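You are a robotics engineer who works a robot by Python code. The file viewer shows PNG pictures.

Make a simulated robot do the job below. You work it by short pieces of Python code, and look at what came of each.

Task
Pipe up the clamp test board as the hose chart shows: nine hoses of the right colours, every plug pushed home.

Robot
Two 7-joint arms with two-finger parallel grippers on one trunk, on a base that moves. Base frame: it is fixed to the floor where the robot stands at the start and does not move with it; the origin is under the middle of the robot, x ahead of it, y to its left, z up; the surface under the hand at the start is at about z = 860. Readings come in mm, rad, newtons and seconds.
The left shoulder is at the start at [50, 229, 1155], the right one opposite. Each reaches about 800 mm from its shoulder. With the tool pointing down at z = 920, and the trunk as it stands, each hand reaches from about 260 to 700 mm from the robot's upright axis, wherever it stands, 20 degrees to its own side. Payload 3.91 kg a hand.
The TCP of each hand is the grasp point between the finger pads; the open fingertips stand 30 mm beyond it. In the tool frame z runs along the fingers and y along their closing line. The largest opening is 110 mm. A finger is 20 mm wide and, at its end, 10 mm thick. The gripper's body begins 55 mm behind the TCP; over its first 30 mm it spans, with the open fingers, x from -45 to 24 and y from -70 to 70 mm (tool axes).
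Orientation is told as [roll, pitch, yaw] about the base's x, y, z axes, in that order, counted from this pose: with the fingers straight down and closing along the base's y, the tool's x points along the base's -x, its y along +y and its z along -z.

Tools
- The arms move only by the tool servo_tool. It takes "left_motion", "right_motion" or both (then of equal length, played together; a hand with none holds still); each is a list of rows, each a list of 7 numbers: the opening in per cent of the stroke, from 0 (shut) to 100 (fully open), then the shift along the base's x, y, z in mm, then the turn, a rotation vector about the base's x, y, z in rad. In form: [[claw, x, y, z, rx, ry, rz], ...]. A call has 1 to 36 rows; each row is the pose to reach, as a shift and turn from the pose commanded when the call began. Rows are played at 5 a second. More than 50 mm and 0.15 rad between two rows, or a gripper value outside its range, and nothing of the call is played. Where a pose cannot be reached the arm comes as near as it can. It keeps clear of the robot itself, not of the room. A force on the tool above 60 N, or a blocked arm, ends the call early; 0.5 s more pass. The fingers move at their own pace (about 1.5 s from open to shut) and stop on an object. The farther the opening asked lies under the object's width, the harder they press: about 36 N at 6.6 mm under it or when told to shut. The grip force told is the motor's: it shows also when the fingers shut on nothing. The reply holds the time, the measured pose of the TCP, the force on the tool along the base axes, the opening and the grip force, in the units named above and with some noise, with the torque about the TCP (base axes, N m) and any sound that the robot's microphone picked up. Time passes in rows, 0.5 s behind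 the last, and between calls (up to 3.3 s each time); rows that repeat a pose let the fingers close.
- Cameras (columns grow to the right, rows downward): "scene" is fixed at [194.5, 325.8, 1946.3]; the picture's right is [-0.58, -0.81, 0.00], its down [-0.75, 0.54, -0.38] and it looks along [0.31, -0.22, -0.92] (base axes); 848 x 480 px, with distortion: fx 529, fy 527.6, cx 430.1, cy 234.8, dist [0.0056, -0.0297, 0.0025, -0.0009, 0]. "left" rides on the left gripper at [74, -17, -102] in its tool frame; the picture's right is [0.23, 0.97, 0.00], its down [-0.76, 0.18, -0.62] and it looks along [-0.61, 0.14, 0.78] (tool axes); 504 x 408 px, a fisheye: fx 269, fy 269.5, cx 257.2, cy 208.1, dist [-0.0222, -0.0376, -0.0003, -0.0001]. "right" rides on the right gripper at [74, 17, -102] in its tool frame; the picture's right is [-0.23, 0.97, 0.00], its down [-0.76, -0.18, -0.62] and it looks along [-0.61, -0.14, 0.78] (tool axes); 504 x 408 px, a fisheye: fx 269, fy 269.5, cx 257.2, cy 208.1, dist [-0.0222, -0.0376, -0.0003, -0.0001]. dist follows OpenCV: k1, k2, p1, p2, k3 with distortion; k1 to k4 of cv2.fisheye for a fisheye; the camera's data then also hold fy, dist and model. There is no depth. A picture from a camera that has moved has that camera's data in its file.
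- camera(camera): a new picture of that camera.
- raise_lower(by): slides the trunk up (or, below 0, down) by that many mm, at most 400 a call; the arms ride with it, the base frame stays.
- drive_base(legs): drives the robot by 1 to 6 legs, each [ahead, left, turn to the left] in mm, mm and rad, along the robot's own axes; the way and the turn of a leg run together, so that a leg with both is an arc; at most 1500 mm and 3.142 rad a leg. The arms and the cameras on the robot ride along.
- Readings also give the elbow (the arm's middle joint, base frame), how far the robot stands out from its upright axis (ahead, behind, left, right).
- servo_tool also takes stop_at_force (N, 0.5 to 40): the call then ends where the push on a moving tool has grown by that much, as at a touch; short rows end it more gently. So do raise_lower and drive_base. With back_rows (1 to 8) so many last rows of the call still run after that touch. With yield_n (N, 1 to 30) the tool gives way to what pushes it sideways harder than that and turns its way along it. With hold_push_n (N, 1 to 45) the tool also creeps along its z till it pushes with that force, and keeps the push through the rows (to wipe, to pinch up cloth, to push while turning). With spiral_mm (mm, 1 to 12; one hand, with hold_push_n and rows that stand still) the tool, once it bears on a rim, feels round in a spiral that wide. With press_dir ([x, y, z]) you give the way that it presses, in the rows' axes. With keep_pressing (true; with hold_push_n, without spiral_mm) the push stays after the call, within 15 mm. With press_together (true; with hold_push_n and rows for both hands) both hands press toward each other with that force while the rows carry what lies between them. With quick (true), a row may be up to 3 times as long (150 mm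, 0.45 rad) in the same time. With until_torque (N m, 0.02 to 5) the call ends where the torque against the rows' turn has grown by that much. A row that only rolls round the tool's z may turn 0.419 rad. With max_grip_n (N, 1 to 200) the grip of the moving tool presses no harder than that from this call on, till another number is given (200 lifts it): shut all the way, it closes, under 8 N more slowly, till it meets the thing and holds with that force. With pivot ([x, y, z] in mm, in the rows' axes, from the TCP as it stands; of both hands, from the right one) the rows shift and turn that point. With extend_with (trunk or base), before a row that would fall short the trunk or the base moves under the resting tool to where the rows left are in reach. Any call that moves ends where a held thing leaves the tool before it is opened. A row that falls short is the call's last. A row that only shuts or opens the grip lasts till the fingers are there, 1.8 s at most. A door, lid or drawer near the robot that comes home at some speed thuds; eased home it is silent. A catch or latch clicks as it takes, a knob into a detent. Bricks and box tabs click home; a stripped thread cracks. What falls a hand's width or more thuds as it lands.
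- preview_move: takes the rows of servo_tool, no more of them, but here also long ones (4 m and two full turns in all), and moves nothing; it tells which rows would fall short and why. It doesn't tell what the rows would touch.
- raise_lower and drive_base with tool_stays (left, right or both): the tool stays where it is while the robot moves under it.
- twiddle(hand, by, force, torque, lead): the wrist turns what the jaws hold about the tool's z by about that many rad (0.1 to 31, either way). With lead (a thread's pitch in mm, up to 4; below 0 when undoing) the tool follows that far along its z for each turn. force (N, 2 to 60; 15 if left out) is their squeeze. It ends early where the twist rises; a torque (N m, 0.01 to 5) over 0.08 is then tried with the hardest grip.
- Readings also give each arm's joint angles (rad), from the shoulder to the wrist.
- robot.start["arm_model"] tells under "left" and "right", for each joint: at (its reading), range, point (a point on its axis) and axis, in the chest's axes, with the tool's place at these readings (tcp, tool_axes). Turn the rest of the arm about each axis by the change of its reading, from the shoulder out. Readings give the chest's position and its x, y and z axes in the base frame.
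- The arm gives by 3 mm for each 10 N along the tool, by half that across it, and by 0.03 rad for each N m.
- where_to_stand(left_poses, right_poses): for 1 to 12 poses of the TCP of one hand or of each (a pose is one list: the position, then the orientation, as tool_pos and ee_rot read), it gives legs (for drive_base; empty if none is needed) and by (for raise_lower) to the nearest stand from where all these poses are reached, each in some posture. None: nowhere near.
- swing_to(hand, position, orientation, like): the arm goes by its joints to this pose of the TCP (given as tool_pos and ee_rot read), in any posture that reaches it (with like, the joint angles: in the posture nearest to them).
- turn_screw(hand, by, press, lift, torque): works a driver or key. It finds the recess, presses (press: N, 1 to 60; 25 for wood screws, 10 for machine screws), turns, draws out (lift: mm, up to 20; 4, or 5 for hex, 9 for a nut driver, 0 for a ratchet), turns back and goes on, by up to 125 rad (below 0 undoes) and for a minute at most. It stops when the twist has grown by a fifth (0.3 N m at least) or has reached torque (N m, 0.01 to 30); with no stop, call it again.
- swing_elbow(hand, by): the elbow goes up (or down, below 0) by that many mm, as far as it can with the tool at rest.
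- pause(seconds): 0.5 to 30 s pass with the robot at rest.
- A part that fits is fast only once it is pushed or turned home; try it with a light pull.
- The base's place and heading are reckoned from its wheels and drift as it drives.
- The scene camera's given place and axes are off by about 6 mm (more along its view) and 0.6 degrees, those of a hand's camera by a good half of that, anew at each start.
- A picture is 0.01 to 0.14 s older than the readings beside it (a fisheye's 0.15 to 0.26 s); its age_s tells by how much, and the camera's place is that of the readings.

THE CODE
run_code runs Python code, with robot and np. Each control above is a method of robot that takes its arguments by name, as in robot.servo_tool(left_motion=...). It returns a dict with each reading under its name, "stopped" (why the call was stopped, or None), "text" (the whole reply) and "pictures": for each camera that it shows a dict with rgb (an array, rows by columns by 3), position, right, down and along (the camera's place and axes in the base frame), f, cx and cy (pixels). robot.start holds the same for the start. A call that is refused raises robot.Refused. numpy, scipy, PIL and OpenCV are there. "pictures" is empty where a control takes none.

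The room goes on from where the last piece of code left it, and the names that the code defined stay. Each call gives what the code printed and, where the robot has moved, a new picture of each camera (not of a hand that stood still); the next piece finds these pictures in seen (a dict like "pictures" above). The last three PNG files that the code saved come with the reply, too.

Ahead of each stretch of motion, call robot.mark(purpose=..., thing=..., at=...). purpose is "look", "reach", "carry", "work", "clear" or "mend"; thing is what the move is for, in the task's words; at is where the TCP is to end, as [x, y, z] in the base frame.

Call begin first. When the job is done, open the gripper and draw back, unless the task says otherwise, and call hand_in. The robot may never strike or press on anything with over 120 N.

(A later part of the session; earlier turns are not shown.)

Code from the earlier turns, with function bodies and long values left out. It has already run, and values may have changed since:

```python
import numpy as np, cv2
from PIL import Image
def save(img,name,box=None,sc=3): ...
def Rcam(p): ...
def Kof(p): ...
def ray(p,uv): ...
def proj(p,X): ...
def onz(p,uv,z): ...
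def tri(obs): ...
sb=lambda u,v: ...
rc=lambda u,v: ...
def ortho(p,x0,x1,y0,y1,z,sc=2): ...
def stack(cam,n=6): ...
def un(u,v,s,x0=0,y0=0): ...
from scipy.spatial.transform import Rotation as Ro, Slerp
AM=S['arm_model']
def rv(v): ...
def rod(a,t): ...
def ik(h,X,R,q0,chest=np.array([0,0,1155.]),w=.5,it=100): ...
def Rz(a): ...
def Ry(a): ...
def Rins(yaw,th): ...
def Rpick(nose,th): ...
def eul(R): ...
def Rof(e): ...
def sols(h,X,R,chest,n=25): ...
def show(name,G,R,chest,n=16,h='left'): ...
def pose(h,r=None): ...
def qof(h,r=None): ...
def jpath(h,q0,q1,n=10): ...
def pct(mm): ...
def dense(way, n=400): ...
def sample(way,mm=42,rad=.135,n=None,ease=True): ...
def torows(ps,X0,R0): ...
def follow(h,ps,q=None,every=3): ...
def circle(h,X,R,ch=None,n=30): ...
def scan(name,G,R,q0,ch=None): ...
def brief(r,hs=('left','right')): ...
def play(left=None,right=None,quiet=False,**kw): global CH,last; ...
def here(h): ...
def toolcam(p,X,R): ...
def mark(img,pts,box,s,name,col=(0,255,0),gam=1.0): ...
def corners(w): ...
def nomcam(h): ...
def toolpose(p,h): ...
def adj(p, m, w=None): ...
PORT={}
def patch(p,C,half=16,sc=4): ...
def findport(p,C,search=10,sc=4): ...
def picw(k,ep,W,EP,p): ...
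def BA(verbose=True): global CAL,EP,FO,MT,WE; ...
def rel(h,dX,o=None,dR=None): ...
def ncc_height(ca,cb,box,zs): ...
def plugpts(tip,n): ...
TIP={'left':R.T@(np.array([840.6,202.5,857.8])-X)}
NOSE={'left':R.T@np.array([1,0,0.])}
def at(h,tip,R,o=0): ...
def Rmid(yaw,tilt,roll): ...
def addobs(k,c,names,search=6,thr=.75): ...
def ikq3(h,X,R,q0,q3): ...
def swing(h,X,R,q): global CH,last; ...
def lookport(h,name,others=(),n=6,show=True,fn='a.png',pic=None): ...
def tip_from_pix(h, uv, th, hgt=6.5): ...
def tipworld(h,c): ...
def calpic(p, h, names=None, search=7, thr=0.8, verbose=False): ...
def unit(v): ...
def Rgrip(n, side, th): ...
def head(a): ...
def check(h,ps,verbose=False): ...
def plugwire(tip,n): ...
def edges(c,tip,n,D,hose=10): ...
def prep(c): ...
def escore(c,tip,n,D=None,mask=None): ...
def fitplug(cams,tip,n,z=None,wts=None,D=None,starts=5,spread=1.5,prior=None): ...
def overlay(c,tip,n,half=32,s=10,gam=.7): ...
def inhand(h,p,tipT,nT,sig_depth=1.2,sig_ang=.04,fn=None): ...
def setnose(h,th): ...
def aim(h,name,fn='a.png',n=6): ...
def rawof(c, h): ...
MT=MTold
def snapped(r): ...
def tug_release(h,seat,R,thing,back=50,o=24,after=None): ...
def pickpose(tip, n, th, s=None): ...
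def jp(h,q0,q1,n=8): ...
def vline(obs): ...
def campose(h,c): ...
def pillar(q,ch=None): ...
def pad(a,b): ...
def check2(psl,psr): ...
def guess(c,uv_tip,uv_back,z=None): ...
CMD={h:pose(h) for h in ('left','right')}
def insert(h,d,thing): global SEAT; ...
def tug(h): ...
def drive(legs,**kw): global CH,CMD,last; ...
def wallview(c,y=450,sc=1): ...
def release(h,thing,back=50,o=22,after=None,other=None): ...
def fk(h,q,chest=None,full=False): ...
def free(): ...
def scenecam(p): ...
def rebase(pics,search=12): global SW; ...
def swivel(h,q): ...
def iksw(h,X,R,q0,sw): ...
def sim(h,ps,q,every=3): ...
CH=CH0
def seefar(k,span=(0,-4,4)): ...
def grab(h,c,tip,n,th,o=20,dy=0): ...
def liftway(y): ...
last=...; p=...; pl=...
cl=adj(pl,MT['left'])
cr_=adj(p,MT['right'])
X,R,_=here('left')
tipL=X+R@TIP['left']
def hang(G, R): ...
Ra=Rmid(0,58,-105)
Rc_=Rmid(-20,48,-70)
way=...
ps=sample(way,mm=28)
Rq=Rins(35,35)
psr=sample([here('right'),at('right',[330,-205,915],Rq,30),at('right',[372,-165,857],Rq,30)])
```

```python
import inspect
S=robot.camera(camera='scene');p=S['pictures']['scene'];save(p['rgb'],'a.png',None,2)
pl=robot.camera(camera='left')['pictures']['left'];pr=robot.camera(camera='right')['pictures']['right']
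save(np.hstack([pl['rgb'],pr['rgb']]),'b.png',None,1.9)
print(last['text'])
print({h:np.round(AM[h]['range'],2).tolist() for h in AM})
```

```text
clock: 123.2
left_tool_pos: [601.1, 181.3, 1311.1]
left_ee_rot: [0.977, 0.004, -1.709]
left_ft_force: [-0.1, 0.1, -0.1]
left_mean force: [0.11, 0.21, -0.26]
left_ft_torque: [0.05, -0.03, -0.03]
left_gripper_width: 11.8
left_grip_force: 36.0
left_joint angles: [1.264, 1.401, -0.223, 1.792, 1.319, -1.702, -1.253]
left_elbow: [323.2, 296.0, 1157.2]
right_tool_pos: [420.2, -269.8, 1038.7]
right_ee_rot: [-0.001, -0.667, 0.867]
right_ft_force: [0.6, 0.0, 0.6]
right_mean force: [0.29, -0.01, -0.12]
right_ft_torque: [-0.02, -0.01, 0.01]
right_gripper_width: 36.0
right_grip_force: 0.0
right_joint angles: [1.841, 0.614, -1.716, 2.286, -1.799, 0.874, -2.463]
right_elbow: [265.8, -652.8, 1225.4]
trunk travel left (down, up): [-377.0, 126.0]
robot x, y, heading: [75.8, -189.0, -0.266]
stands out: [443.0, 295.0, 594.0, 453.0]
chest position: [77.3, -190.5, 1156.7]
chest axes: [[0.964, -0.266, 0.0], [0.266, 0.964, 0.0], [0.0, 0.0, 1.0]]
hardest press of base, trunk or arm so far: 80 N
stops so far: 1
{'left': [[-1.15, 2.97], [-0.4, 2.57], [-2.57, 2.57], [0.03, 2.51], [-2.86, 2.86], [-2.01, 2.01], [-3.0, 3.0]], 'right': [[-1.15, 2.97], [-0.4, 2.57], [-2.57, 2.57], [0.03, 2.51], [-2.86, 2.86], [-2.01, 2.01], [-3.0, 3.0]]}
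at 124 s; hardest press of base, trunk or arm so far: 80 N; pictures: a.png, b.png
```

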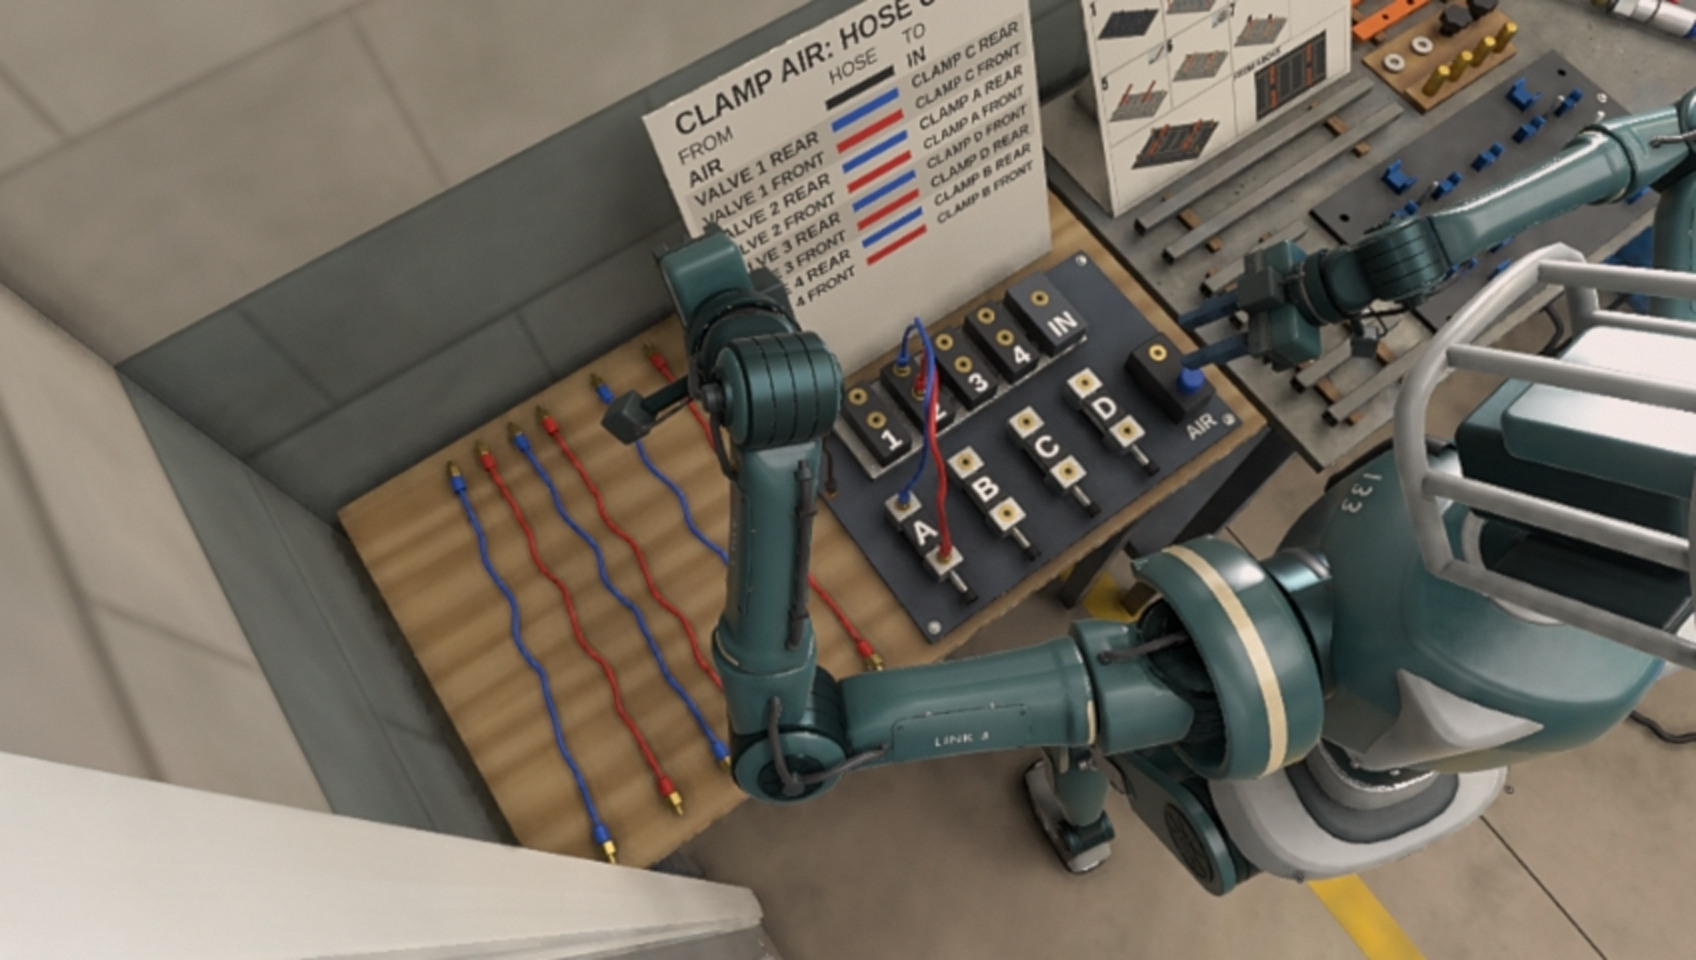

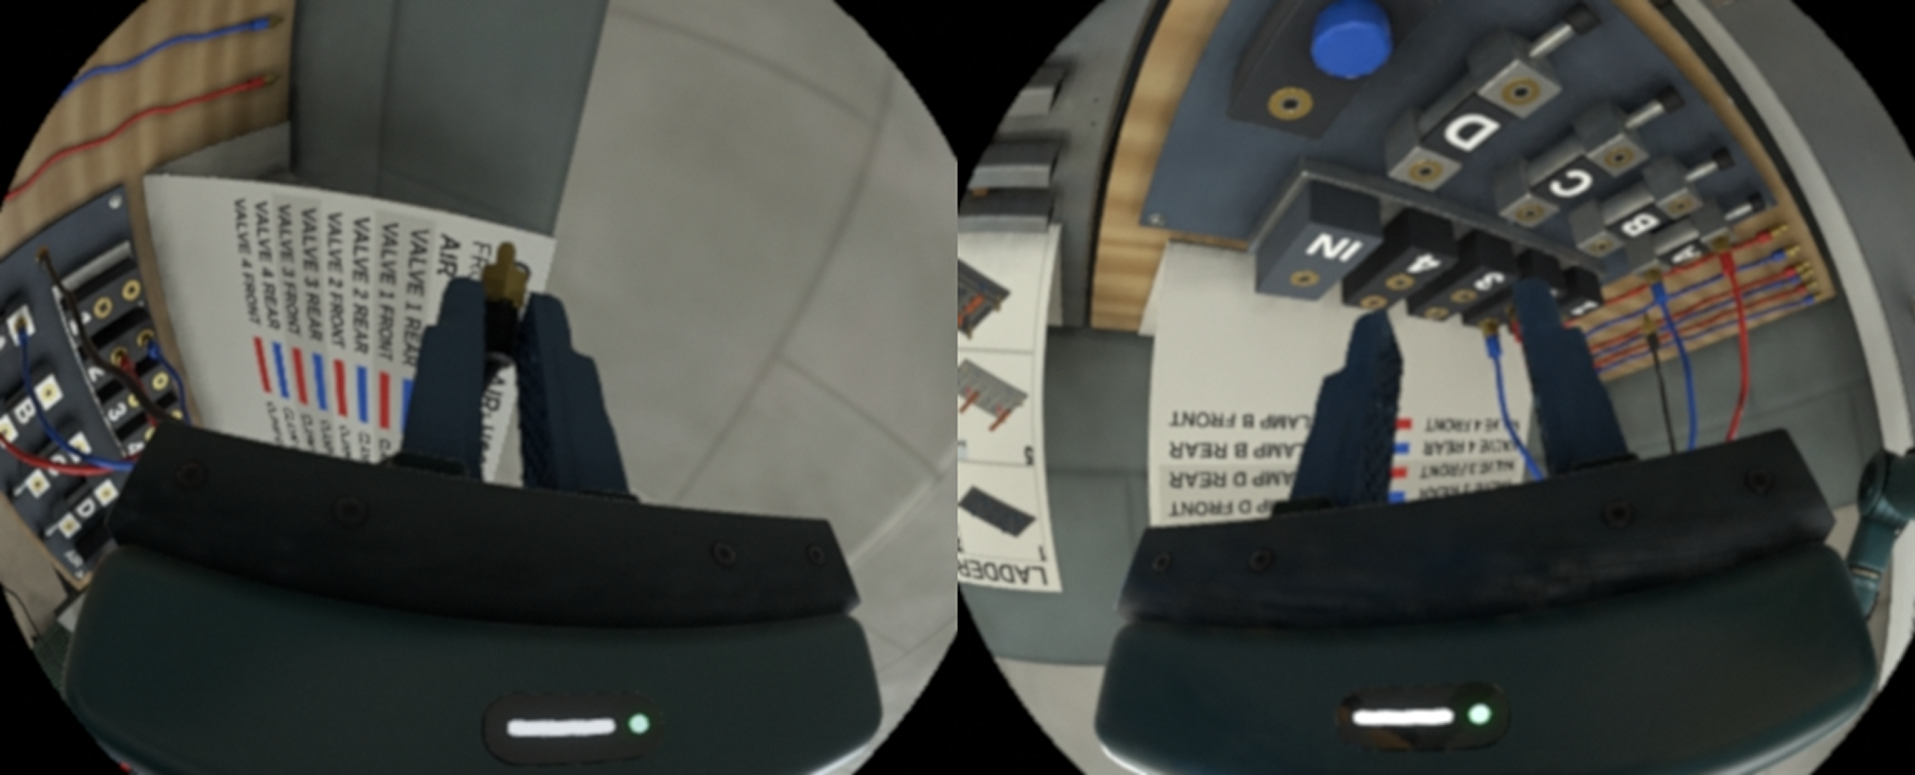

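```python
import time
def margin(h,q):
    lo,hi=np.array(AM[h]['range']).T;return np.minimum(q-lo,hi-q)
def run(h,ps,q):
    me=0;mm=9;dq=0;j=-1
    for X,R,o in ps:
        q2,e=ik(h,X,R,q,CH);me=max(me,e);m=margin(h,q2);dq=max(dq,np.abs(q2-q).max());q=q2
        if m.min()<mm: mm=m.min();j=m.argmin()+1
    return q,me,mm,j,dq
def twist(RL,RR,RL2,RR2,chord):
    n=RL@NOSE['left'];b=unit(np.cross([0,0,1.],n));b2=np.cross([0,0,1.],head(chord))
    an=lambda v:np.degrees(np.arctan2(np.cross(b2,v)[2],b2@v))
    return an(RL2@RL.T@b)+an(RR2@RR.T@b)
pts=fk('left',qof('left'),CH,True)[2];print(pts.round(),fk('left',qof('left'))[0])
Ra=Rmid(0,58,-105)
for Rc,nm in [(Rmid(y,t,r),(y,t,r)) for y in (-20,-35,-50) for t in (48,60) for r in (-60,-90)]:
    Rb=Slerp([0,1],Ro.from_matrix([Ra,Rc]))(.7).as_matrix()
    way=[here('left'),hang([410,105,915],Ra),hang([370,35,915],Ra),hang([368,-100,915],Rb),hang([372,-165,900],Rc),hang([372,-165,853],Rc)]
    ps=sample(way);q,me,mm,j,dq=run('left',ps,qof('left'))
    out=[]
    for yw in (-30,-50):
        R2=Rins(yw,35);w2=[way[-1],at('left',PORT['IN']+[0,0,60],R2),at('left',PORT['IN']-[0,0,24],R2)]
        q2,me2,mm2,j2,dq2=run('left',sample(w2),q);out.append('IN%d e%.0f m%.2f j%d dq%.2f tw%.0f'%(yw,me2,mm2,j2,dq2,twist(Rc,Rins(55,35),R2,Rins(75,35),28)))
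    n=Rc@NOSE['left'];print(nm,'nose hd %.0f el %.0f'%(np.degrees(np.arctan2(n[1],n[0])),np.degrees(np.arcsin(-n[2]))),'e%.0f m%.2f j%d dq%.2f'%(me,mm,j,dq),q,out)
```

```text
[[ 169.  -45. 1157.]
 [ 186.   17. 1157.]
 [ 225.  101. 1152.]
 [ 325.  295. 1158.]
 [ 371.  277. 1243.]
 [ 447.  202. 1417.]
 [ 492.  196. 1386.]] [ 603.    181.1  1311.07]
(-20, 48, -60) nose hd 30 el 50 e0 m0.05 j2 dq0.23 [ 0.36  2.51  0.49  2.41  2.09 -0.82 -0.  ] ['IN-30 e8 m0.00 j1 dq0.24 tw61', 'IN-50 e0 m0.00 j2 dq0.20 tw41']
(-20, 48, -90) nose hd 23 el 33 e0 m0.08 j2 dq0.23 [ 0.26  2.49  0.58  2.34  2.06 -0.89 -0.5 ] ['IN-30 e8 m0.00 j1 dq0.19 tw75', 'IN-50 e0 m0.00 j2 dq0.20 tw55']
(-20, 60, -60) nose hd 21 el 41 e1 m0.00 j4 dq0.24 [ 0.35  2.53  0.52  2.51  1.72 -0.72  0.36] ['IN-30 e8 m0.00 j1 dq0.24 tw40', 'IN-50 e0 m0.00 j2 dq0.20 tw20']
(-20, 60, -90) nose hd 19 el 24 e0 m0.05 j4 dq0.23 [ 0.32  2.5   0.56  2.47  1.75 -0.77 -0.2 ] ['IN-30 e8 m0.00 j1 dq0.15 tw61', 'IN-50 e0 m0.00 j2 dq0.21 tw41']
(-35, 48, -60) nose hd 15 el 50 e0 m0.15 j2 dq0.24 [ 0.25  2.41  0.49  2.35  2.13 -0.72 -0.3 ] ['IN-30 e8 m0.00 j1 dq0.25 tw46', 'IN-50 e0 m0.00 j2 dq0.22 tw26']
(-35, 48, -90) nose hd 8 el 33 e0 m0.15 j2 dq0.22 [ 0.16  2.41  0.6   2.29  2.11 -0.78 -0.79] ['IN-30 e8 m0.00 j1 dq0.20 tw60', 'IN-50 e0 m0.00 j2 dq0.21 tw40']
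(-35, 60, -60) nose hd 6 el 41 e0 m0.04 j4 dq0.23 [ 0.29  2.45  0.44  2.47  1.74 -0.51  0.08] ['IN-30 e8 m0.00 j1 dq0.21 tw25', 'IN-50 e0 m0.00 j2 dq0.21 tw5']
(-35, 60, -90) nose hd 4 el 24 e0 m0.09 j4 dq0.23 [ 0.23  2.4   0.53  2.42  1.76 -0.6  -0.48] ['IN-30 e8 m0.00 j1 dq0.17 tw46', 'IN-50 e0 m0.00 j2 dq0.22 tw26']
(-50, 48, -60) nose hd -0 el 50 e0 m0.21 j2 dq0.23 [ 0.1   2.34  0.55  2.28  2.26 -0.67 -0.65] ['IN-30 e8 m0.00 j1 dq0.27 tw31', 'IN-50 e0 m0.00 j2 dq0.23 tw11']
(-50, 48, -90) nose hd -7 el 33 e0 m0.19 j2 dq0.24 [ 0.02  2.35  0.66  2.22  2.23 -0.72 -1.13] ['IN-30 e8 m0.00 j1 dq0.23 tw45', 'IN-50 e0 m0.00 j2 dq0.22 tw25']
(-50, 60, -60) nose hd -9 el 41 e0 m0.11 j4 dq0.25 [ 0.18  2.38  0.45  2.4   1.98 -0.37 -0.39] ['IN-30 e8 m0.00 j1 dq0.30 tw10', 'IN-50 e0 m0.00 j2 dq0.22 tw-10']
(-50, 60, -90) nose hd -11 el 24 e0 m0.16 j4 dq0.25 [ 0.1   2.32  0.56  2.35  1.95 -0.47 -0.89] ['IN-30 e8 m0.00 j1 dq0.25 tw31', 'IN-50 e0 m0.00 j2 dq0.21 tw11']
at 124 s; hardest press of base, trunk or arm so far: 80 N; pictures: none, as the robot has not moved
```

```python
Rc=Rmid(-48,50,-72);Rb=Slerp([0,1],Ro.from_matrix([Ra,Rc]))(.65).as_matrix()
way=[here('left'),hang([410,105,915],Ra),hang([368,35,915],Ra),hang([366,-100,915],Rb),hang([372,-165,900],Rc),hang([372,-165,853],Rc)]
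ps=sample(way);q=sim('left',ps,qof('left'));check('left',ps)
for yw in (-50,-65):
    R2=Rins(yw,35);w2=[way[-1],at('left',PORT['IN']+[0,0,60],R2),at('left',PORT['IN']-[0,0,24],R2)]
    p2=sample(w2);print(yw);sim('left',p2,q,4)
    print(robot.preview_move(left_motion=torows(sample(way+w2[1:],mm=70,rad=.3,ease=False),*CMD['left']))['text'])
def gripat(tip,n,side,th,back=0,o=36):
    R=Rgrip(n,side,th);return (np.array(tip)-unit(n)*32-R@[-1,0,22+back],R,o)
for yw,th in ((35,35),(55,35),(55,30),(70,35)):
    G=[372,-165,857];w=[here('right'),gripat(G,[0,0,-1.],head(yw),th,70),gripat(G,[0,0,-1.],head(yw),th)]
    q,me,mm,j,dq=run('right',sample(w),qof('right'));print(yw,th,q,'e%.0f m%.2f j%d'%(me,mm,j),np.allclose(w[-1][1],Rins(yw,th)))
    TIP['right']=np.array([-1,0,22.])+32*np.array([np.sin(np.radians(th)),0,np.cos(np.radians(th))])
    for y2 in (60,75,90):
        w3=[w[-1],at('right',[400,-220,980],Rins((yw+y2)/2,th)),at('right',PORT['AIR']+[0,0,50],Rins(y2,th)),at('right',PORT['AIR']-[0,0,24],Rins(y2,th))]
        q3,me,mm,j,dq=run('right',sample(w3),q);print('    AIR',y2,q3,'e%.0f m%.2f j%d'%(me,mm,j))
```

```text
0 [ 1.22  1.53 -0.21  1.86  1.42 -1.65 -1.23] 0 el [ 291.  309. 1169.] wr [ 420.  201. 1418.] sw 45 138
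   3 [ 1.37  1.8  -0.19  2.15  1.65 -1.72 -1.18] 0 el [ 208.  325. 1189.] wr [ 300.  162. 1424.] sw 42 122
   6 [ 0.78  2.07  0.31  2.24  1.97 -1.41 -0.91] 0 el [ 167.  302. 1280.] wr [ 290.   74. 1433.] sw 77 145
   9 [ 0.35  2.25  0.55  2.18  2.2  -1.04 -0.85] 0 el [ 197.  258. 1352.] wr [ 339.    6. 1435.] sw 113 189
   12 [ 0.1   2.33  0.61  2.25  2.22 -0.7  -0.79] 0 el [ 239.  227. 1380.] wr [ 375.  -41. 1382.] sw 126 220
   13 [ 0.1   2.34  0.58  2.29  2.18 -0.66 -0.76] 0 el [ 239.  227. 1380.] wr [ 375.  -41. 1368.] sw 127 220
left 14 rows; err 0.0 pillar 122 elbow z min 1169 end q [ 0.1   2.34  0.58  2.29  2.18 -0.66 -0.76] el [ 239.  227. 1380.] | every row is in reach
-50
   0 [ 0.06  2.39  0.57  2.26  2.19 -0.62 -0.7 ] 0 el [ 244.  212. 1391.] wr [ 388.  -50. 1365.] sw 130 235
   4 [-0.3   2.57  0.6   2.11  2.01 -0.51 -0.1 ] 0 el [ 321.  145. 1406.] wr [ 462. -102. 1309.] sw 138 302
   8 [-0.72  2.57  0.7   2.02  1.64 -0.52  0.59] 0 el [ 408.  120. 1348.] wr [ 510. -128. 1211.] sw 132 338
   12 [-1.09  2.55  0.74  1.98  1.1  -0.49  1.08] 0 el [ 462.  108. 1267.] wr [ 518. -130. 1092.] sw 127 365
every row is in reach
-65
   0 [ 0.04  2.39  0.57  2.25  2.19 -0.62 -0.72] 0 el [ 249.  212. 1390.] wr [ 392.  -50. 1362.] sw 130 235
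   4 [-0.38  2.57  0.57  2.05  2.19 -0.47 -0.37] 0 el [ 338.  141. 1398.] wr [ 488.  -98. 1292.] sw 137 306
   8 [-0.79  2.57  0.63  1.92  2.08 -0.4   0.02] 0 el [ 422.  117. 1333.] wr [ 545. -112. 1181.] sw 133 344
   11 [-1.04  2.57  0.64  1.9   1.61 -0.28  0.37] 0 el [ 458.  107. 1278.] wr [ 546. -112. 1092.] sw 132 365
every row is in reach
35 35 [ 1.55  0.07 -1.92  2.26 -2.45  1.23 -1.6 ] e0 m0.02 j4 True
    AIR 60 [ 1.74  0.6  -2.02  2.04 -1.71  0.59 -2.97] e2 m0.00 j7
    AIR 75 [ 2.13  0.25 -2.57  1.95 -2.86 -0.2  -1.74] e41 m0.00 j7
    AIR 90 [ 2.09  0.23 -2.57  1.83 -2.86 -0.41 -1.94] e49 m0.00 j7
55 35 [ 1.52  0.22 -1.9   2.24 -2.36  0.97 -2.09] e0 m0.06 j4 True
    AIR 60 [ 1.74  0.6  -2.02  2.04 -1.71  0.58 -2.97] e2 m0.00 j7
    AIR 75 [ 2.13  0.25 -2.57  1.95 -2.86 -0.2  -1.74] e40 m0.00 j7
    AIR 90 [ 2.09  0.23 -2.57  1.83 -2.86 -0.41 -1.94] e49 m0.00 j7
55 30 [ 1.59  0.16 -1.9   2.2  -2.21  0.98 -2.11] e0 m0.11 j4 True
    AIR 60 [ 1.65  0.58 -1.88  2.01 -1.71  0.79 -2.99] e2 m0.00 j7
    AIR 75 [ 2.13  0.27 -2.48  2.05 -1.57  0.17 -3.  ] e41 m0.00 j7
    AIR 90 [ 2.13  0.19 -2.57  1.87 -2.86 -0.34 -1.9 ] e48 m0.00 j3
70 35 [ 1.54  0.28 -1.9   2.18 -2.15  0.79 -2.51] e0 m0.13 j4 True
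    AIR 60 [ 1.72  0.61 -1.99  2.04 -1.72  0.61 -2.97] e2 m0.00 j7
    AIR 75 [ 2.13  0.25 -2.57  1.95 -2.86 -0.2  -1.74] e42 m0.00 j7
    AIR 90 [ 2.09  0.23 -2.57  1.83 -2.86 -0.41 -1.94] e57 m0.00 j7
at 124 s; hardest press of base, trunk or arm so far: 80 N; pictures: scene
```

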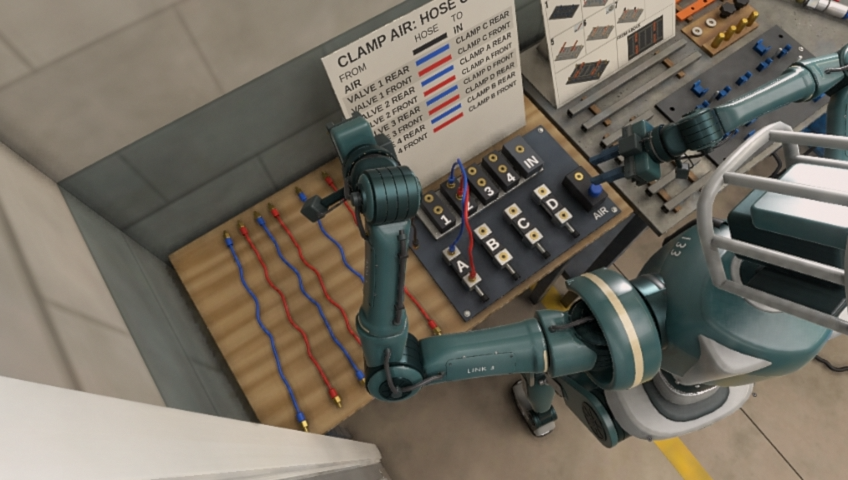

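```python
cs=scenecam(p);cr,_=calpic(pr,'right',free(),verbose=True)
save(p['rgb'],'a.png',(555,160,625,220),12);save(pr['rgb'],'b.png',(140,0,260,90),8)
for nm,yw in (('IN',-40),('IN',-55),('4R',-45),('4F',-30),('3R',-37)):
    X,R,o=at('left',PORT[nm]-[0,0,24],Rins(yw,35))
    for sw in (60,80,100,115,130):
        q=np.array([-1.09,2.55,0.74,1.98,1.1,-0.49,1.08])
        for s in np.arange(127,sw-1,-5.): q=iksw('left',X,R,q,s)
        pts=fk('left',q,CH,True)[2];print(nm,yw,sw,q,'m%.2f'%margin('left',q).min(),'e%.0f'%np.linalg.norm(fk('left',q)[0]-X),'el',pts[3].round(),'wr',pts[5].round())
```

```text
cal ['3F', '4R', '4F', 'BR', 'BF', 'CR', 'CF', 'DR', 'DF', 'IN', 'AIR'] [ 0.02 -0.5   0.21  1.4  -1.34 -0.27] rms px 0.17
IN -40 60 [-1.15  2.53  0.85  2.01  1.01 -0.69  1.29] m0.00 e3 el [ 467.  110. 1252.] wr [ 502. -144. 1095.]
IN -40 80 [-1.15  2.54  0.85  2.01  1.   -0.69  1.3 ] m0.00 e2 el [ 467.  109. 1252.] wr [ 502. -144. 1094.]
IN -40 100 [-1.15  2.54  0.84  2.01  1.   -0.69  1.3 ] m0.00 e1 el [ 468.  108. 1252.] wr [ 502. -145. 1093.]
IN -40 115 [-1.15  2.55  0.84  2.01  0.99 -0.69  1.31] m0.00 e0 el [ 468.  107. 1252.] wr [ 502. -145. 1092.]
IN -40 130 [-1.09  2.55  0.74  1.98  1.1  -0.49  1.08] m0.02 e2 el [ 462.  109. 1266.] wr [ 518. -129. 1091.]
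IN -55 60 [-1.15  2.47  0.84  1.96  1.22 -0.52  0.81] m0.00 e3 el [ 462.  130. 1247.] wr [ 526. -122. 1095.]
IN -55 80 [-1.15  2.47  0.83  1.96  1.22 -0.52  0.82] m0.00 e2 el [ 462.  129. 1247.] wr [ 527. -122. 1094.]
IN -55 100 [-1.15  2.48  0.83  1.96  1.21 -0.51  0.82] m0.00 e1 el [ 462.  127. 1247.] wr [ 527. -123. 1093.]
IN -55 115 [-1.15  2.48  0.82  1.96  1.21 -0.51  0.83] m0.00 e0 el [ 463.  127. 1247.] wr [ 527. -123. 1092.]
IN -55 130 [-1.09  2.55  0.74  1.98  1.1  -0.49  1.08] m0.02 e3 el [ 462.  109. 1266.] wr [ 518. -129. 1091.]
4R -45 60 [-1.15  2.28  0.84  2.02  1.13 -0.61  0.88] m0.00 e3 el [ 439.  182. 1231.] wr [ 527.  -71. 1095.]
4R -45 80 [-1.15  2.28  0.83  2.02  1.13 -0.61  0.89] m0.00 e2 el [ 440.  181. 1231.] wr [ 527.  -72. 1094.]
4R -45 100 [-1.15  2.29  0.83  2.02  1.12 -0.61  0.89] m0.00 e1 el [ 440.  180. 1232.] wr [ 527.  -72. 1093.]
4R -45 115 [-1.14  2.29  0.82  2.02  1.12 -0.6   0.9 ] m0.01 e0 el [ 441.  178. 1233.] wr [ 527.  -73. 1092.]
4R -45 130 [-1.09  2.55  0.74  1.98  1.1  -0.49  1.08] m0.02 e66 el [ 462.  109. 1266.] wr [ 518. -129. 1091.]
4F -30 60 [-1.15  2.33  0.85  2.19  0.88 -0.86  1.43] m0.00 e3 el [ 446.  167. 1236.] wr [ 473.  -97. 1095.]
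4F -30 80 [-1.15  2.34  0.85  2.19  0.88 -0.86  1.44] m0.00 e2 el [ 447.  166. 1237.] wr [ 472.  -98. 1094.]
4F -30 100 [-1.15  2.34  0.85  2.19  0.87 -0.86  1.44] m0.00 e1 el [ 448.  165. 1237.] wr [ 472.  -98. 1093.]
4F -30 115 [-1.15  2.35  0.84  2.19  0.87 -0.85  1.46] m0.01 e0 el [ 448.  163. 1239.] wr [ 472.  -99. 1092.]
4F -30 130 [-1.09  2.55  0.74  1.98  1.1  -0.49  1.08] m0.02 e64 el [ 462.  109. 1266.] wr [ 518. -129. 1091.]
3R -37 60 [-1.15  2.08  0.85  2.1   1.06 -0.71  0.9 ] m0.00 e3 el [ 406.  230. 1212.] wr [ 516.  -25. 1094.]
3R -37 80 [-1.15  2.08  0.85  2.1   1.06 -0.71  0.91] m0.00 e2 el [ 407.  229. 1212.] wr [ 516.  -25. 1094.]
3R -37 100 [-1.15  2.09  0.84  2.1   1.05 -0.7   0.92] m0.00 e0 el [ 408.  228. 1212.] wr [ 516.  -26. 1093.]
3R -37 115 [-1.04  2.15  0.69  2.1   1.04 -0.62  0.99] m0.12 e0 el [ 411.  216. 1236.] wr [ 516.  -26. 1092.]
3R -37 130 [-1.09  2.55  0.74  1.98  1.1  -0.49  1.08] m0.02 e123 el [ 462.  109. 1266.] wr [ 518. -129. 1091.]
at 124 s; hardest press of base, trunk or arm so far: 80 N; pictures: a.png, b.png
```

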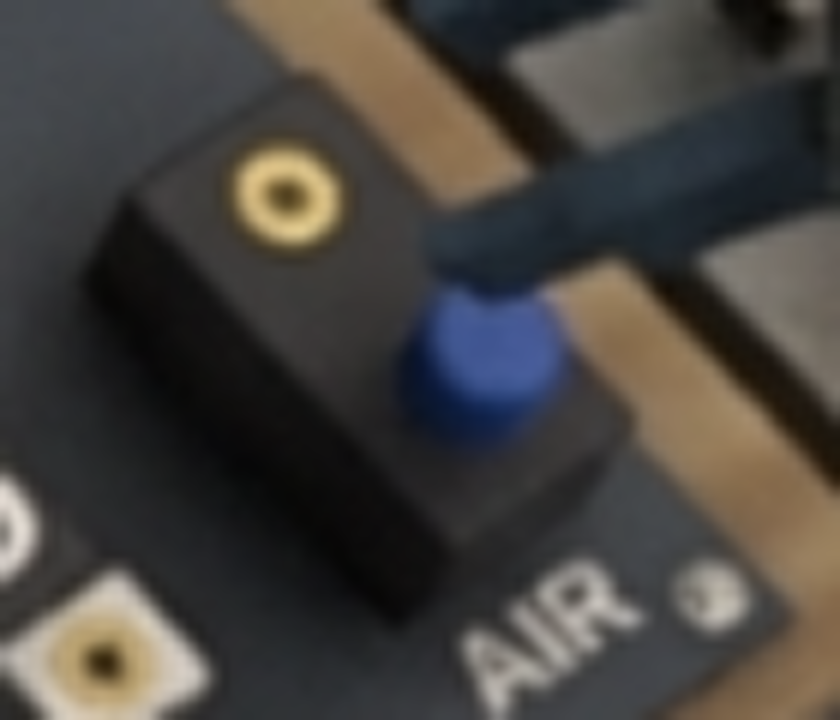

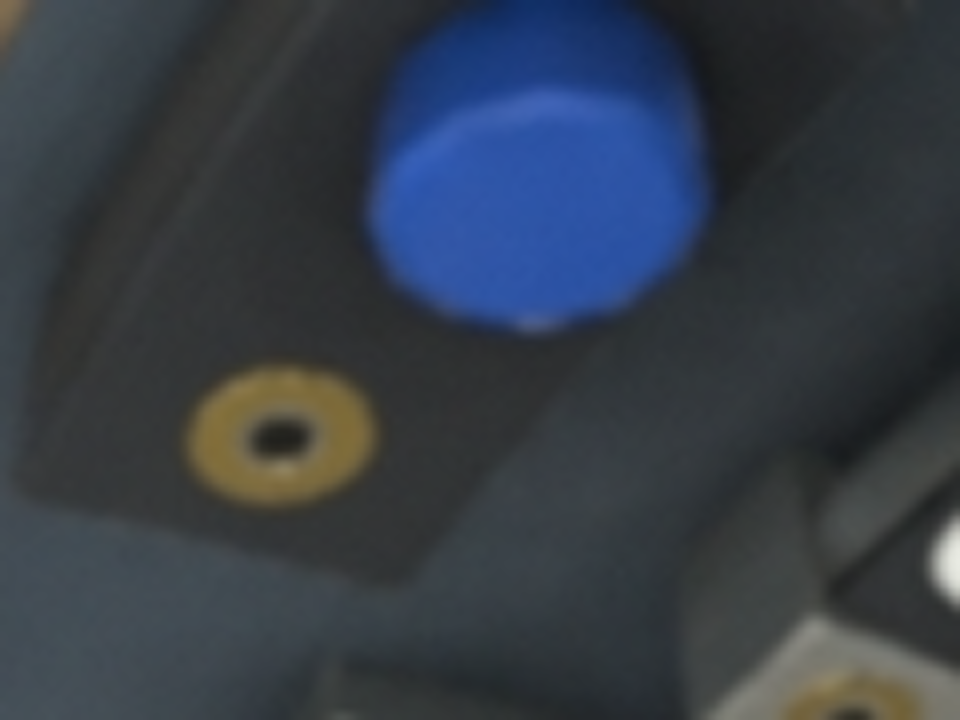

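```python
K,e=tri([(cs,un(495,347,12,555,160)),(cr,un(538,212,8,140,0))]);print('knob top',K,e)
res=[]
for ya in (-40,-60,-80):
  for yc in (-50,-70,-90):
    for t,r in ((50,-75),(40,-90),(40,-65)):
        R1=Rmid(ya,t+4,r-8);Rc=Rmid(yc,t,r);Rb=Slerp([0,1],Ro.from_matrix([R1,Rc]))(.65).as_matrix()
        way=[here('left'),hang([410,105,915],R1),hang([368,35,915],R1),hang([366,-100,915],Rb),hang([372,-165,900],Rc),hang([372,-165,853],Rc)]
        ps=sample(way);q,me,mm,j,dq=run('left',ps,qof('left'))
        R2=Rins(-40,35);w2=[way[-1],at('left',PORT['IN']+[0,0,60],R2),at('left',PORT['IN']-[0,0,24],R2)]
        q2,me2,mm2,j2,dq2=run('left',sample(w2),q);n=Rc@NOSE['left']
        print(ya,yc,t,r,len(ps),'nose %.0f %.0f'%(np.degrees(np.arctan2(n[1],n[0])),np.degrees(np.arcsin(-n[2]))),'e%.0f m%.2f j%d dq%.2f'%(me,mm,j,dq),q,'| e%.0f m%.2f j%d'%(me2,mm2,j2),q2[:3],'tw%.0f'%twist(Rc,Rins(55,35),R2,Rins(45,35),28))
```

```text
knob top [ 420.41 -295.15  919.55] [0.9, 0.9]
-40 -50 50 -75 14 nose -4 40 e0 m0.11 j6 dq0.34 [ 1.52  0.78 -0.56  2.27  1.51 -1.76 -0.53] | e0 m0.25 j6 [ 0.86  0.64 -0.93] tw-4
-40 -50 40 -90 15 nose -3 39 e0 m0.00 j6 dq0.15 [ 1.67  0.76 -0.71  2.13  1.64 -1.82 -0.8 ] | e0 m0.19 j6 [ 0.95  0.69 -1.05] tw16
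-40 -50 40 -65 13 nose 7 52 e0 m0.00 j6 dq0.17 [ 1.6   0.81 -0.63  2.19  1.66 -1.84 -0.38] | e0 m0.18 j6 [ 0.94  0.69 -1.04] tw11
-40 -70 50 -75 14 nose -24 40 e0 m0.12 j6 dq0.36 [ 1.43  0.69 -0.52  2.15  1.62 -1.65 -0.86] | e0 m0.36 j6 [ 0.84  0.63 -0.9 ] tw-24
-40 -70 40 -90 16 nose -23 39 e0 m0.00 j6 dq0.15 [ 1.6   0.67 -0.68  2.03  1.72 -1.74 -1.12] | e0 m0.28 j6 [ 0.93  0.68 -1.03] tw-4
-40 -70 40 -65 14 nose -13 52 e0 m0.00 j6 dq0.17 [ 1.52  0.71 -0.6   2.07  1.72 -1.77 -0.71] | e0 m0.25 j6 [ 0.91  0.67 -1.  ] tw-9
-40 -90 50 -75 15 nose -44 40 e0 m0.12 j6 dq0.35 [ 1.4   0.57 -0.52  2.03  1.75 -1.63 -1.15] | e0 m0.37 j6 [ 0.83  0.62 -0.89] tw-44
-40 -90 40 -90 17 nose -43 39 e0 m0.00 j6 dq0.15 [ 1.56  0.55 -0.66  1.92  1.81 -1.72 -1.41] | e0 m0.30 j6 [ 0.92  0.68 -1.01] tw-24
-40 -90 40 -65 15 nose -33 52 e0 m0.00 j6 dq0.17 [ 1.49  0.58 -0.6   1.94  1.8  -1.76 -1.01] | e0 m0.26 j6 [ 0.89  0.66 -0.97] tw-29
-60 -50 50 -75 15 nose -4 40 e0 m0.24 j4 dq0.20 [ 1.59  0.85 -0.65  2.27  1.55 -1.67 -0.53] | e0 m0.27 j4 [ 0.95  0.69 -1.05] tw-4
-60 -50 40 -90 16 nose -3 39 e0 m0.00 j6 dq0.18 [ 1.7   0.78 -0.74  2.13  1.66 -1.8  -0.81] | e0 m0.22 j6 [ 0.99  0.71 -1.1 ] tw16
-60 -50 40 -65 15 nose 7 52 e0 m0.00 j6 dq0.18 [ 1.62  0.83 -0.65  2.19  1.67 -1.82 -0.38] | e0 m0.20 j6 [ 0.96  0.7  -1.06] tw11
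-60 -70 50 -75 16 nose -24 40 e0 m0.25 j6 dq0.15 [ 1.51  0.78 -0.63  2.15  1.67 -1.55 -0.86] | e0 m0.38 j4 [ 0.94  0.69 -1.04] tw-24
-60 -70 40 -90 17 nose -23 39 e0 m0.00 j6 dq0.14 [ 1.63  0.69 -0.71  2.03  1.73 -1.71 -1.13] | e0 m0.31 j6 [ 0.97  0.7  -1.07] tw-4
-60 -70 40 -65 15 nose -13 52 e0 m0.00 j6 dq0.15 [ 1.56  0.74 -0.65  2.07  1.74 -1.73 -0.72] | e0 m0.29 j6 [ 0.96  0.69 -1.06] tw-9
-60 -90 50 -75 17 nose -44 40 e0 m0.25 j6 dq0.15 [ 1.46  0.65 -0.62  2.03  1.81 -1.53 -1.17] | e0 m0.45 j4 [ 0.94  0.69 -1.04] tw-44
-60 -90 40 -90 18 nose -43 39 e0 m0.00 j6 dq0.15 [ 1.58  0.57 -0.69  1.92  1.83 -1.69 -1.42] | e0 m0.33 j6 [ 0.96  0.69 -1.06] tw-24
-60 -90 40 -65 16 nose -33 52 e0 m0.00 j6 dq0.15 [ 1.52  0.62 -0.64  1.94  1.83 -1.72 -1.02] | e0 m0.30 j6 [ 0.94  0.69 -1.04] tw-29
-80 -50 50 -75 18 nose -4 40 e0 m0.10 j6 dq0.20 [ 1.59  0.85 -0.65  2.27  1.55 -1.67 -0.53] | e0 m0.27 j4 [ 0.95  0.69 -1.05] tw-4
-80 -50 40 -90 20 nose -3 39 e0 m0.00 j6 dq0.18 [ 1.77  0.83 -0.83  2.13  1.69 -1.72 -0.81] | e0 m0.29 j6 [ 1.09  0.74 -1.22] tw16
-80 -50 40 -65 18 nose 7 52 e0 m0.00 j6 dq0.19 [ 1.73  0.91 -0.8   2.19  1.72 -1.71 -0.4 ] | e0 m0.31 j6 [ 1.09  0.74 -1.22] tw11
-80 -70 50 -75 18 nose -24 40 e0 m0.10 j6 dq0.15 [ 1.5   0.77 -0.62  2.15  1.67 -1.55 -0.86] | e0 m0.38 j4 [ 0.94  0.69 -1.04] tw-24
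-80 -70 40 -90 19 nose -23 39 e0 m0.00 j6 dq0.14 [ 1.68  0.74 -0.79  2.03  1.77 -1.65 -1.14] | e0 m0.37 j6 [ 1.06  0.73 -1.18] tw-4
-80 -70 40 -65 17 nose -13 52 e0 m0.00 j6 dq0.16 [ 1.63  0.81 -0.76  2.07  1.79 -1.64 -0.74] | e0 m0.38 j6 [ 1.07  0.73 -1.19] tw-9
-80 -90 50 -75 19 nose -44 40 e0 m0.10 j6 dq0.13 [ 1.46  0.65 -0.62  2.03  1.81 -1.53 -1.17] | e0 m0.45 j4 [ 0.94  0.69 -1.04] tw-44
-80 -90 40 -90 20 nose -43 39 e0 m0.00 j6 dq0.13 [ 1.65  0.63 -0.79  1.92  1.89 -1.62 -1.44] | e0 m0.41 j6 [ 1.08  0.74 -1.2 ] tw-24
-80 -90 40 -65 18 nose -33 52 e0 m0.00 j6 dq0.13 [ 1.6   0.69 -0.76  1.94  1.89 -1.62 -1.05] | e0 m0.40 j6 [ 1.08  0.74 -1.2 ] tw-29
at 124 s; hardest press of base, trunk or arm so far: 80 N; pictures: none, as the robot has not moved
```

```python
from scipy.optimize import minimize
def arch(a,b,L=400,n=40):
    A=PORT[a]+[0,0,28];B=PORT[b]+[0,0,28];d=np.linalg.norm((B-A)[:2]);u=unit(np.r_[(B-A)[:2],0]);ds=L/n
    th0=np.linspace(np.pi/2,-np.pi/2,n)
    E=lambda t:np.sum(np.diff(np.r_[np.pi/2,t,-np.pi/2])**2)
    s=minimize(E,th0,constraints=dict(type='eq',fun=lambda t:[(np.cos(t).sum()*ds-d)/100,(np.sin(t).sum()*ds-(B-A)[2])/100]),method='SLSQP',options=dict(maxiter=300,ftol=1e-10))
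    P=A+np.cumsum(np.cos(s.x)*ds)[:,None]*u+np.cumsum(np.sin(s.x)*ds)[:,None]*[0,0,1]
    return np.r_[[A-[0,0,20],A-[0,0,10],A],P,[B-[0,0,10],B-[0,0,20]]]
PAIRS=[('2R','AR'),('2F','AF'),('IN','AIR'),('4R','BR'),('4F','BF'),('3R','DF'),('3F','DR'),('1R','CR'),('1F','CF')]
ARCH={a:arch(a,b) for a,b in PAIRS};print({a:round(ARCH[a][:,2].max()) for a in ARCH})
def segd(P,a,b):
    t=np.clip((P-a)@(b-a)/((b-a)@(b-a)),0,1);return np.linalg.norm(P-a-t[:,None]*(b-a),axis=1)
def boxd(P,lo,hi):
    c=(np.array(lo)+hi)/2;e=np.abs(P-c)-(np.array(hi)-lo)/2
    return np.linalg.norm(np.maximum(e,0),axis=1)+np.minimum(e.max(1),0)
def handclear(h,X,R,P,o=12):
    T=(P-X)@R;cy=-17 if h=='left' else 17
    return dict(fing=boxd(T,[-10,-o/2-14,-55],[10,o/2+14,30]).min(),body=boxd(T,[-45,-62,-90],[24,62,-55]).min(),neck=(segd(T,np.array([0,0,-100.]),np.array([0,0,-190.]))-40).min(),cam=(segd(T,np.array([30,cy,-125.]),np.array([80,cy,-108.]))-20).min())
def armclear(h,q,P):
    X,R,pts,_=fk(h,q,CH,True);d=handclear(h,X,R,P);d['fore']=(segd(P,pts[3],pts[5])-36).min();d['up']=(segd(P,pts[1],pts[3])-48).min();return d
fmt=lambda d:' '.join('%s %.0f'%(k,v-3) for k,v in d.items())
im=cv2.resize(p['rgb'],None,fx=3,fy=3,interpolation=cv2.INTER_CUBIC)
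for a in ARCH:
    for u,v in (proj(cs,ARCH[a])+.5)*3-.5: cv2.circle(im,(int(u),int(v)),2,(0,255,0) if a[0]=='2' else (255,255,0),-1)
Image.fromarray(im[300:1000,1150:1950]).save('a.png')
R1=Rmid(-60,54,-83);Rc=Rmid(-60,50,-75)
P=np.r_[ARCH['2R'],ARCH['2F']]
CH0=CH.copy()
for up in (0,110):
    CH=CH0+[0,0,up]
    way=[here('left'),hang([410,105,915],R1),hang([368,35,915],R1),hang([366,-100,915],Rc),hang([372,-165,900],Rc),hang([372,-165,853],Rc)]
    q0,_=ik('left',*here('left')[:2],qof('left'),CH)
    q,me,mm,j,dq=run('left',sample(way),q0);print(up,q,'m%.2f'%mm,fk('left',q,CH,True)[2][3].round(),'sw %.0f'%swivel('left',q))
    for dsw in (0,25,50):
        q1=q.copy()
        for s in np.linspace(0,dsw,6): q1=iksw('left',*way[-1][:2],q1,swivel('left',q)+s)
        for yw in (-25,-40):
            R2=Rins(yw,35);w2=[way[-1],at('left',PORT['IN']+[0,0,60],R2),at('left',PORT['IN']-[0,0,14],R2)]
            q2,me2,mm2,j2,dq2=run('left',sample(w2),q1);print('  ',dsw,yw,q2,'m%.2f'%mm2,fk('left',q2,CH,True)[2][3].round(),'sw %.0f'%swivel('left',q2),fmt(armclear('left',q2,P)))
CH=CH0
```

```text
{'2R': 1089, '2F': 1082, 'IN': 1093, '4R': 1084, '4F': 1077, '3R': 1071, '3F': 1092, '1R': 1082, '1F': 1074}
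0 [ 1.54  0.82 -0.63  2.21  1.6  -1.6  -0.7 ] m0.24 [ 457.  169. 1166.] sw 57
   0 -25 [ 0.99  0.61 -1.09  2.02  0.66 -1.55  0.99] m0.30 [ 448.  113. 1020.] sw 64 fing 142 body 96 neck 120 cam 155 fore -24 up 12
   0 -40 [ 0.96  0.69 -1.03  2.01  0.8  -1.39  0.69] m0.32 [ 439.  137. 1022.] sw 64 fing 130 body 79 neck 93 cam 123 fore -27 up 34
   25 -25 [ 1.55  0.68 -1.73  2.02  0.88 -1.23  1.33] m0.31 [ 478.  124. 1147.] sw 95 fing 142 body 96 neck 120 cam 155 fore 11 up 69
   25 -40 [ 1.53  0.77 -1.71  2.01  0.97 -1.05  0.99] m0.32 [ 467.  150. 1146.] sw 94 fing 130 body 79 neck 93 cam 123 fore 5 up 85
   50 -25 [ 2.18  0.33 -2.5   2.02  1.01 -0.67  1.81] m0.06 [ 453.   37. 1315.] sw 140 fing 142 body 96 neck 120 cam 155 fore 102 up 166
   50 -40 [ 2.16  0.46 -2.5   2.01  1.   -0.53  1.46] m0.00 [ 455.   75. 1301.] sw 135 fing 130 body 79 neck 93 cam 123 fore 74 up 160
110 [ 1.52  1.12 -1.05  2.44  1.44 -1.16 -0.68] m0.07 [ 405.  238. 1269.] sw 78
   0 -25 [ 0.91  0.63 -1.32  1.89  0.49 -1.27  1.1 ] m0.09 [ 433.  123. 1110.] sw 71 fing 142 body 96 neck 120 cam 155 fore 0 up 57
   0 -40 [ 0.92  0.71 -1.31  1.88  0.64 -1.08  0.8 ] m0.10 [ 429.  146. 1121.] sw 74 fing 130 body 79 neck 93 cam 123 fore -0 up 82
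   25 -25 [ 1.52  0.57 -2.07  1.89  0.65 -0.98  1.59] m0.09 [ 487.   92. 1244.] sw 107 fing 142 body 96 neck 120 cam 155 fore 63 up 131
   25 -40 [ 1.53  0.65 -2.08  1.88  0.69 -0.77  1.28] m0.10 [ 480.  117. 1247.] sw 108 fing 130 body 79 neck 93 cam 123 fore 50 up 146
   50 -25 [ 1.66  0.49 -2.25  1.89  0.67 -0.89  1.73] m0.00 [ 493.   69. 1280.] sw 118 fing 142 body 96 neck 120 cam 155 fore 81 up 156
   50 -40 [ 1.67  0.58 -2.25  1.88  0.67 -0.69  1.44] m0.00 [ 486.   97. 1280.] sw 118 fing 130 body 79 neck 93 cam 123 fore 63 up 164
at 124 s; hardest press of base, trunk or arm so far: 80 N; pictures: a.png
```

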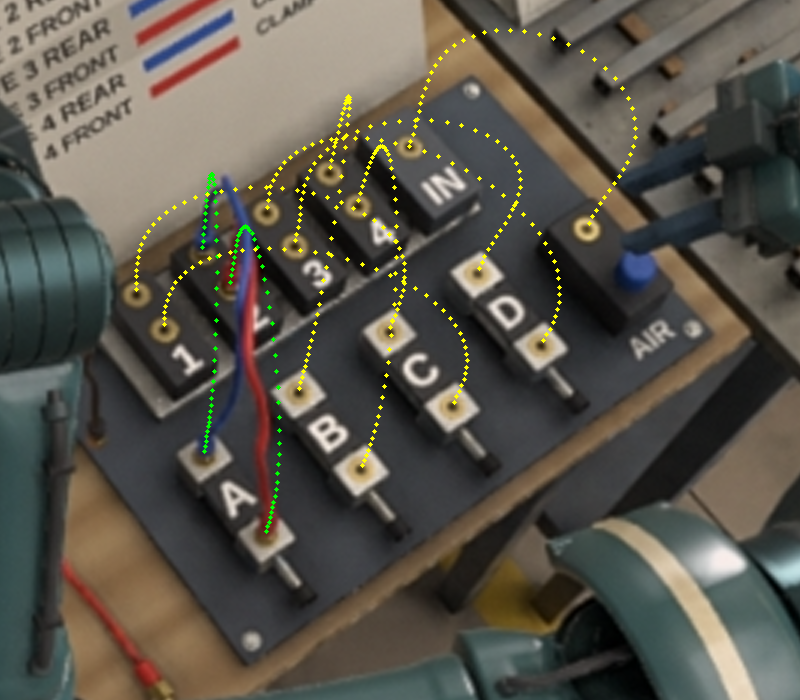

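```python
def shape(ps,start,w=(1,1,1,1,1,.5)):
    w=np.array(w)/sum(w);R0=start[1]
    A=np.array([np.r_[X,Ro.from_matrix(R@R0.T).as_rotvec(),o] for X,R,o in [start]*(len(w)-1)+ps+[ps[-1]]*(len(w)-1)])
    B=np.array([np.convolve(A[:,i],w,'valid') for i in range(7)]).T
    return [(b[:3],rv(b[3:6])@R0,b[6]) for b in B]
def hangpt(X,R):
    return X+R@TIP['left']-(hang([0,0,0],R)[0]+R@TIP['left'])
R1=Rmid(-55,54,-83);Rc=Rmid(-60,50,-75)
G0=np.array([372,-165,857.])
way=[here('left'),hang([415,125,918],R1),hang([352,62,918],R1),hang([356,-60,918],Rc),hang([372,-165,905],Rc),hang([372,-165,850],Rc)]
psl=shape(sample(way,mm=46,ease=False),here('left'))
for X,R,o in psl:
    g=hangpt(X,R);print(g.round(),round(np.hypot(*(np.r_[ARCH['2R'],ARCH['2F']][:,:2]-g[:2]).T).min()),end='; ')
Xg,Rg,_=gripat(G0,[0,0,-1.],head(58),32)
wr=[here('right'),(Xg-head(58)*48+[0,0,35],Rg,40)]
psr=sample(wr,n=12);print();print(run('right',psr,qof('right')))
okl=check('left',psl);okr=check('right',psr);ok=check2(psl,psr)
if okl and okr and ok:
    robot.mark(purpose='carry',thing='black hose',at=list(map(float,psl[-1][0])))
    r=play(psl+[psl[-1]],psr)
```

```text
[521. 115. 908.] 73; [515. 117. 909.] 73; [505. 120. 910.] 73; [491. 122. 912.] 74; [473. 125. 913.] 78; [452. 125. 915.] 83; [429. 118. 916.] 71; [406. 104. 917.] 58; [387.  81. 918.] 47; [372.  50. 918.] 49; [361.  12. 918.] 69; [358. -30. 917.] 100; [360. -72. 913.] 134; [ 364. -107.  901.] 163; [ 367. -133.  888.] 184; [ 370. -152.  876.] 199; [ 371. -162.  864.] 207; [ 372. -165.  854.] 210; [ 372. -165.  850.] 210; 
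(array([ 1.64,  0.36, -1.85,  2.4 , -2.17,  0.97, -2.19]), np.float64(0.00018130158383133937), np.float64(0.1159912524430391), np.int64(4), np.float64(0.03470469051482583))
left 19 rows; err 0.0 pillar 142 elbow z min 1154 end q [ 1.51  0.8  -0.61  2.22  1.59 -1.62 -0.7 ] el [ 460.  165. 1160.] | every row is in reach
right 12 rows; err 0.0 pillar 1000000000 elbow z min 1173 end q [ 1.64  0.36 -1.85  2.4  -2.17  0.97 -2.19] el [ 326. -592. 1173.] | every row is in reach
19 every row is in reach
t 128.5 stopped: None
left [ 473.1 -172.1 1245.3] F [0.7, 0.4, -0.7] T [0.0, -0.04, 0.01] w 11.8 g 35.8 q [ 1.53  0.81 -0.63  2.22  1.59 -1.61 -0.7 ] el [ 458.  170. 1162.]
right [ 340.4 -217.7  942.6] F [0.0, 0.9, 0.7] T [0.02, -0.04, 0.01] w 39.8 g 0.1 q [ 1.64  0.37 -1.85  2.4  -2.17  0.98 -2.2 ] el [ 324. -591. 1171.]
  >> left joints allow a turn about the tool's z of: [2.269, -3.665]
  >> right joints allow a turn about the tool's z of: [6.283, -1.92]
  >> hardest press of base, trunk or arm so far: 80 N
  >> stops so far: 1
at 129 s; hardest press of base, trunk or arm so far: 80 N; pictures: scene, right, left
```

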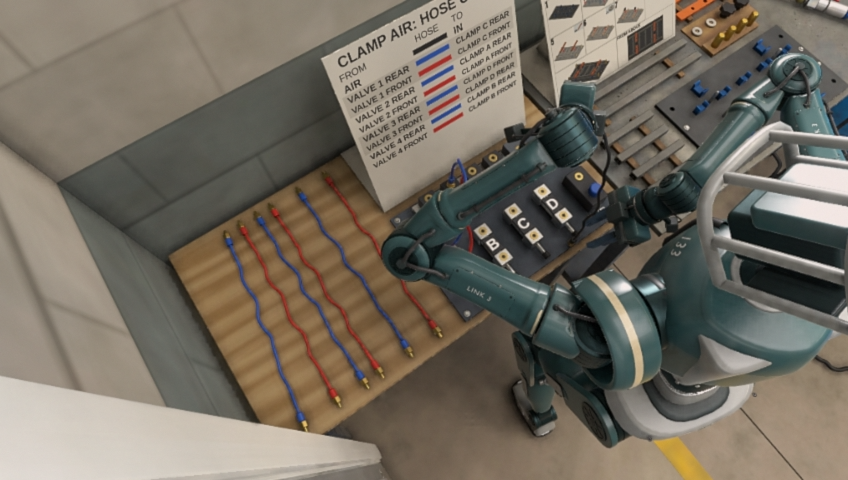

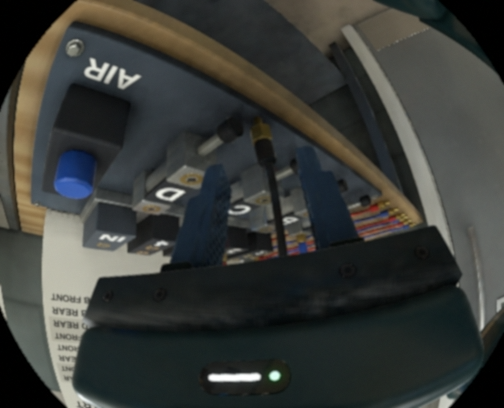

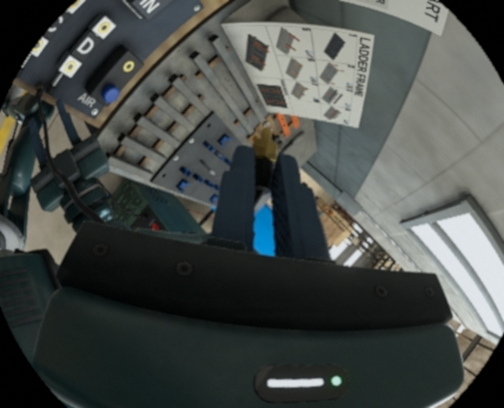

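```python
ims=[robot.camera(camera='right')['pictures']['right'] for i in range(6)]
save(np.hstack([i['rgb'][90:260,220:320] for i in ims]),'a.png',None,3)
ps_=stack('scene',4);cs=scenecam(ps_)
Image.fromarray(mark(ps_['rgb'],[proj(cs,G0),proj(cs,G0+[0,0,40])],(535,190,625,280),10,None,gam=.6)).save('b.png')
print(robot.camera(camera='right')['clock'] if 'clock' in robot.camera(camera='right') else '')
```

```text
at 129 s; hardest press of base, trunk or arm so far: 80 N; pictures: a.png, b.png
```

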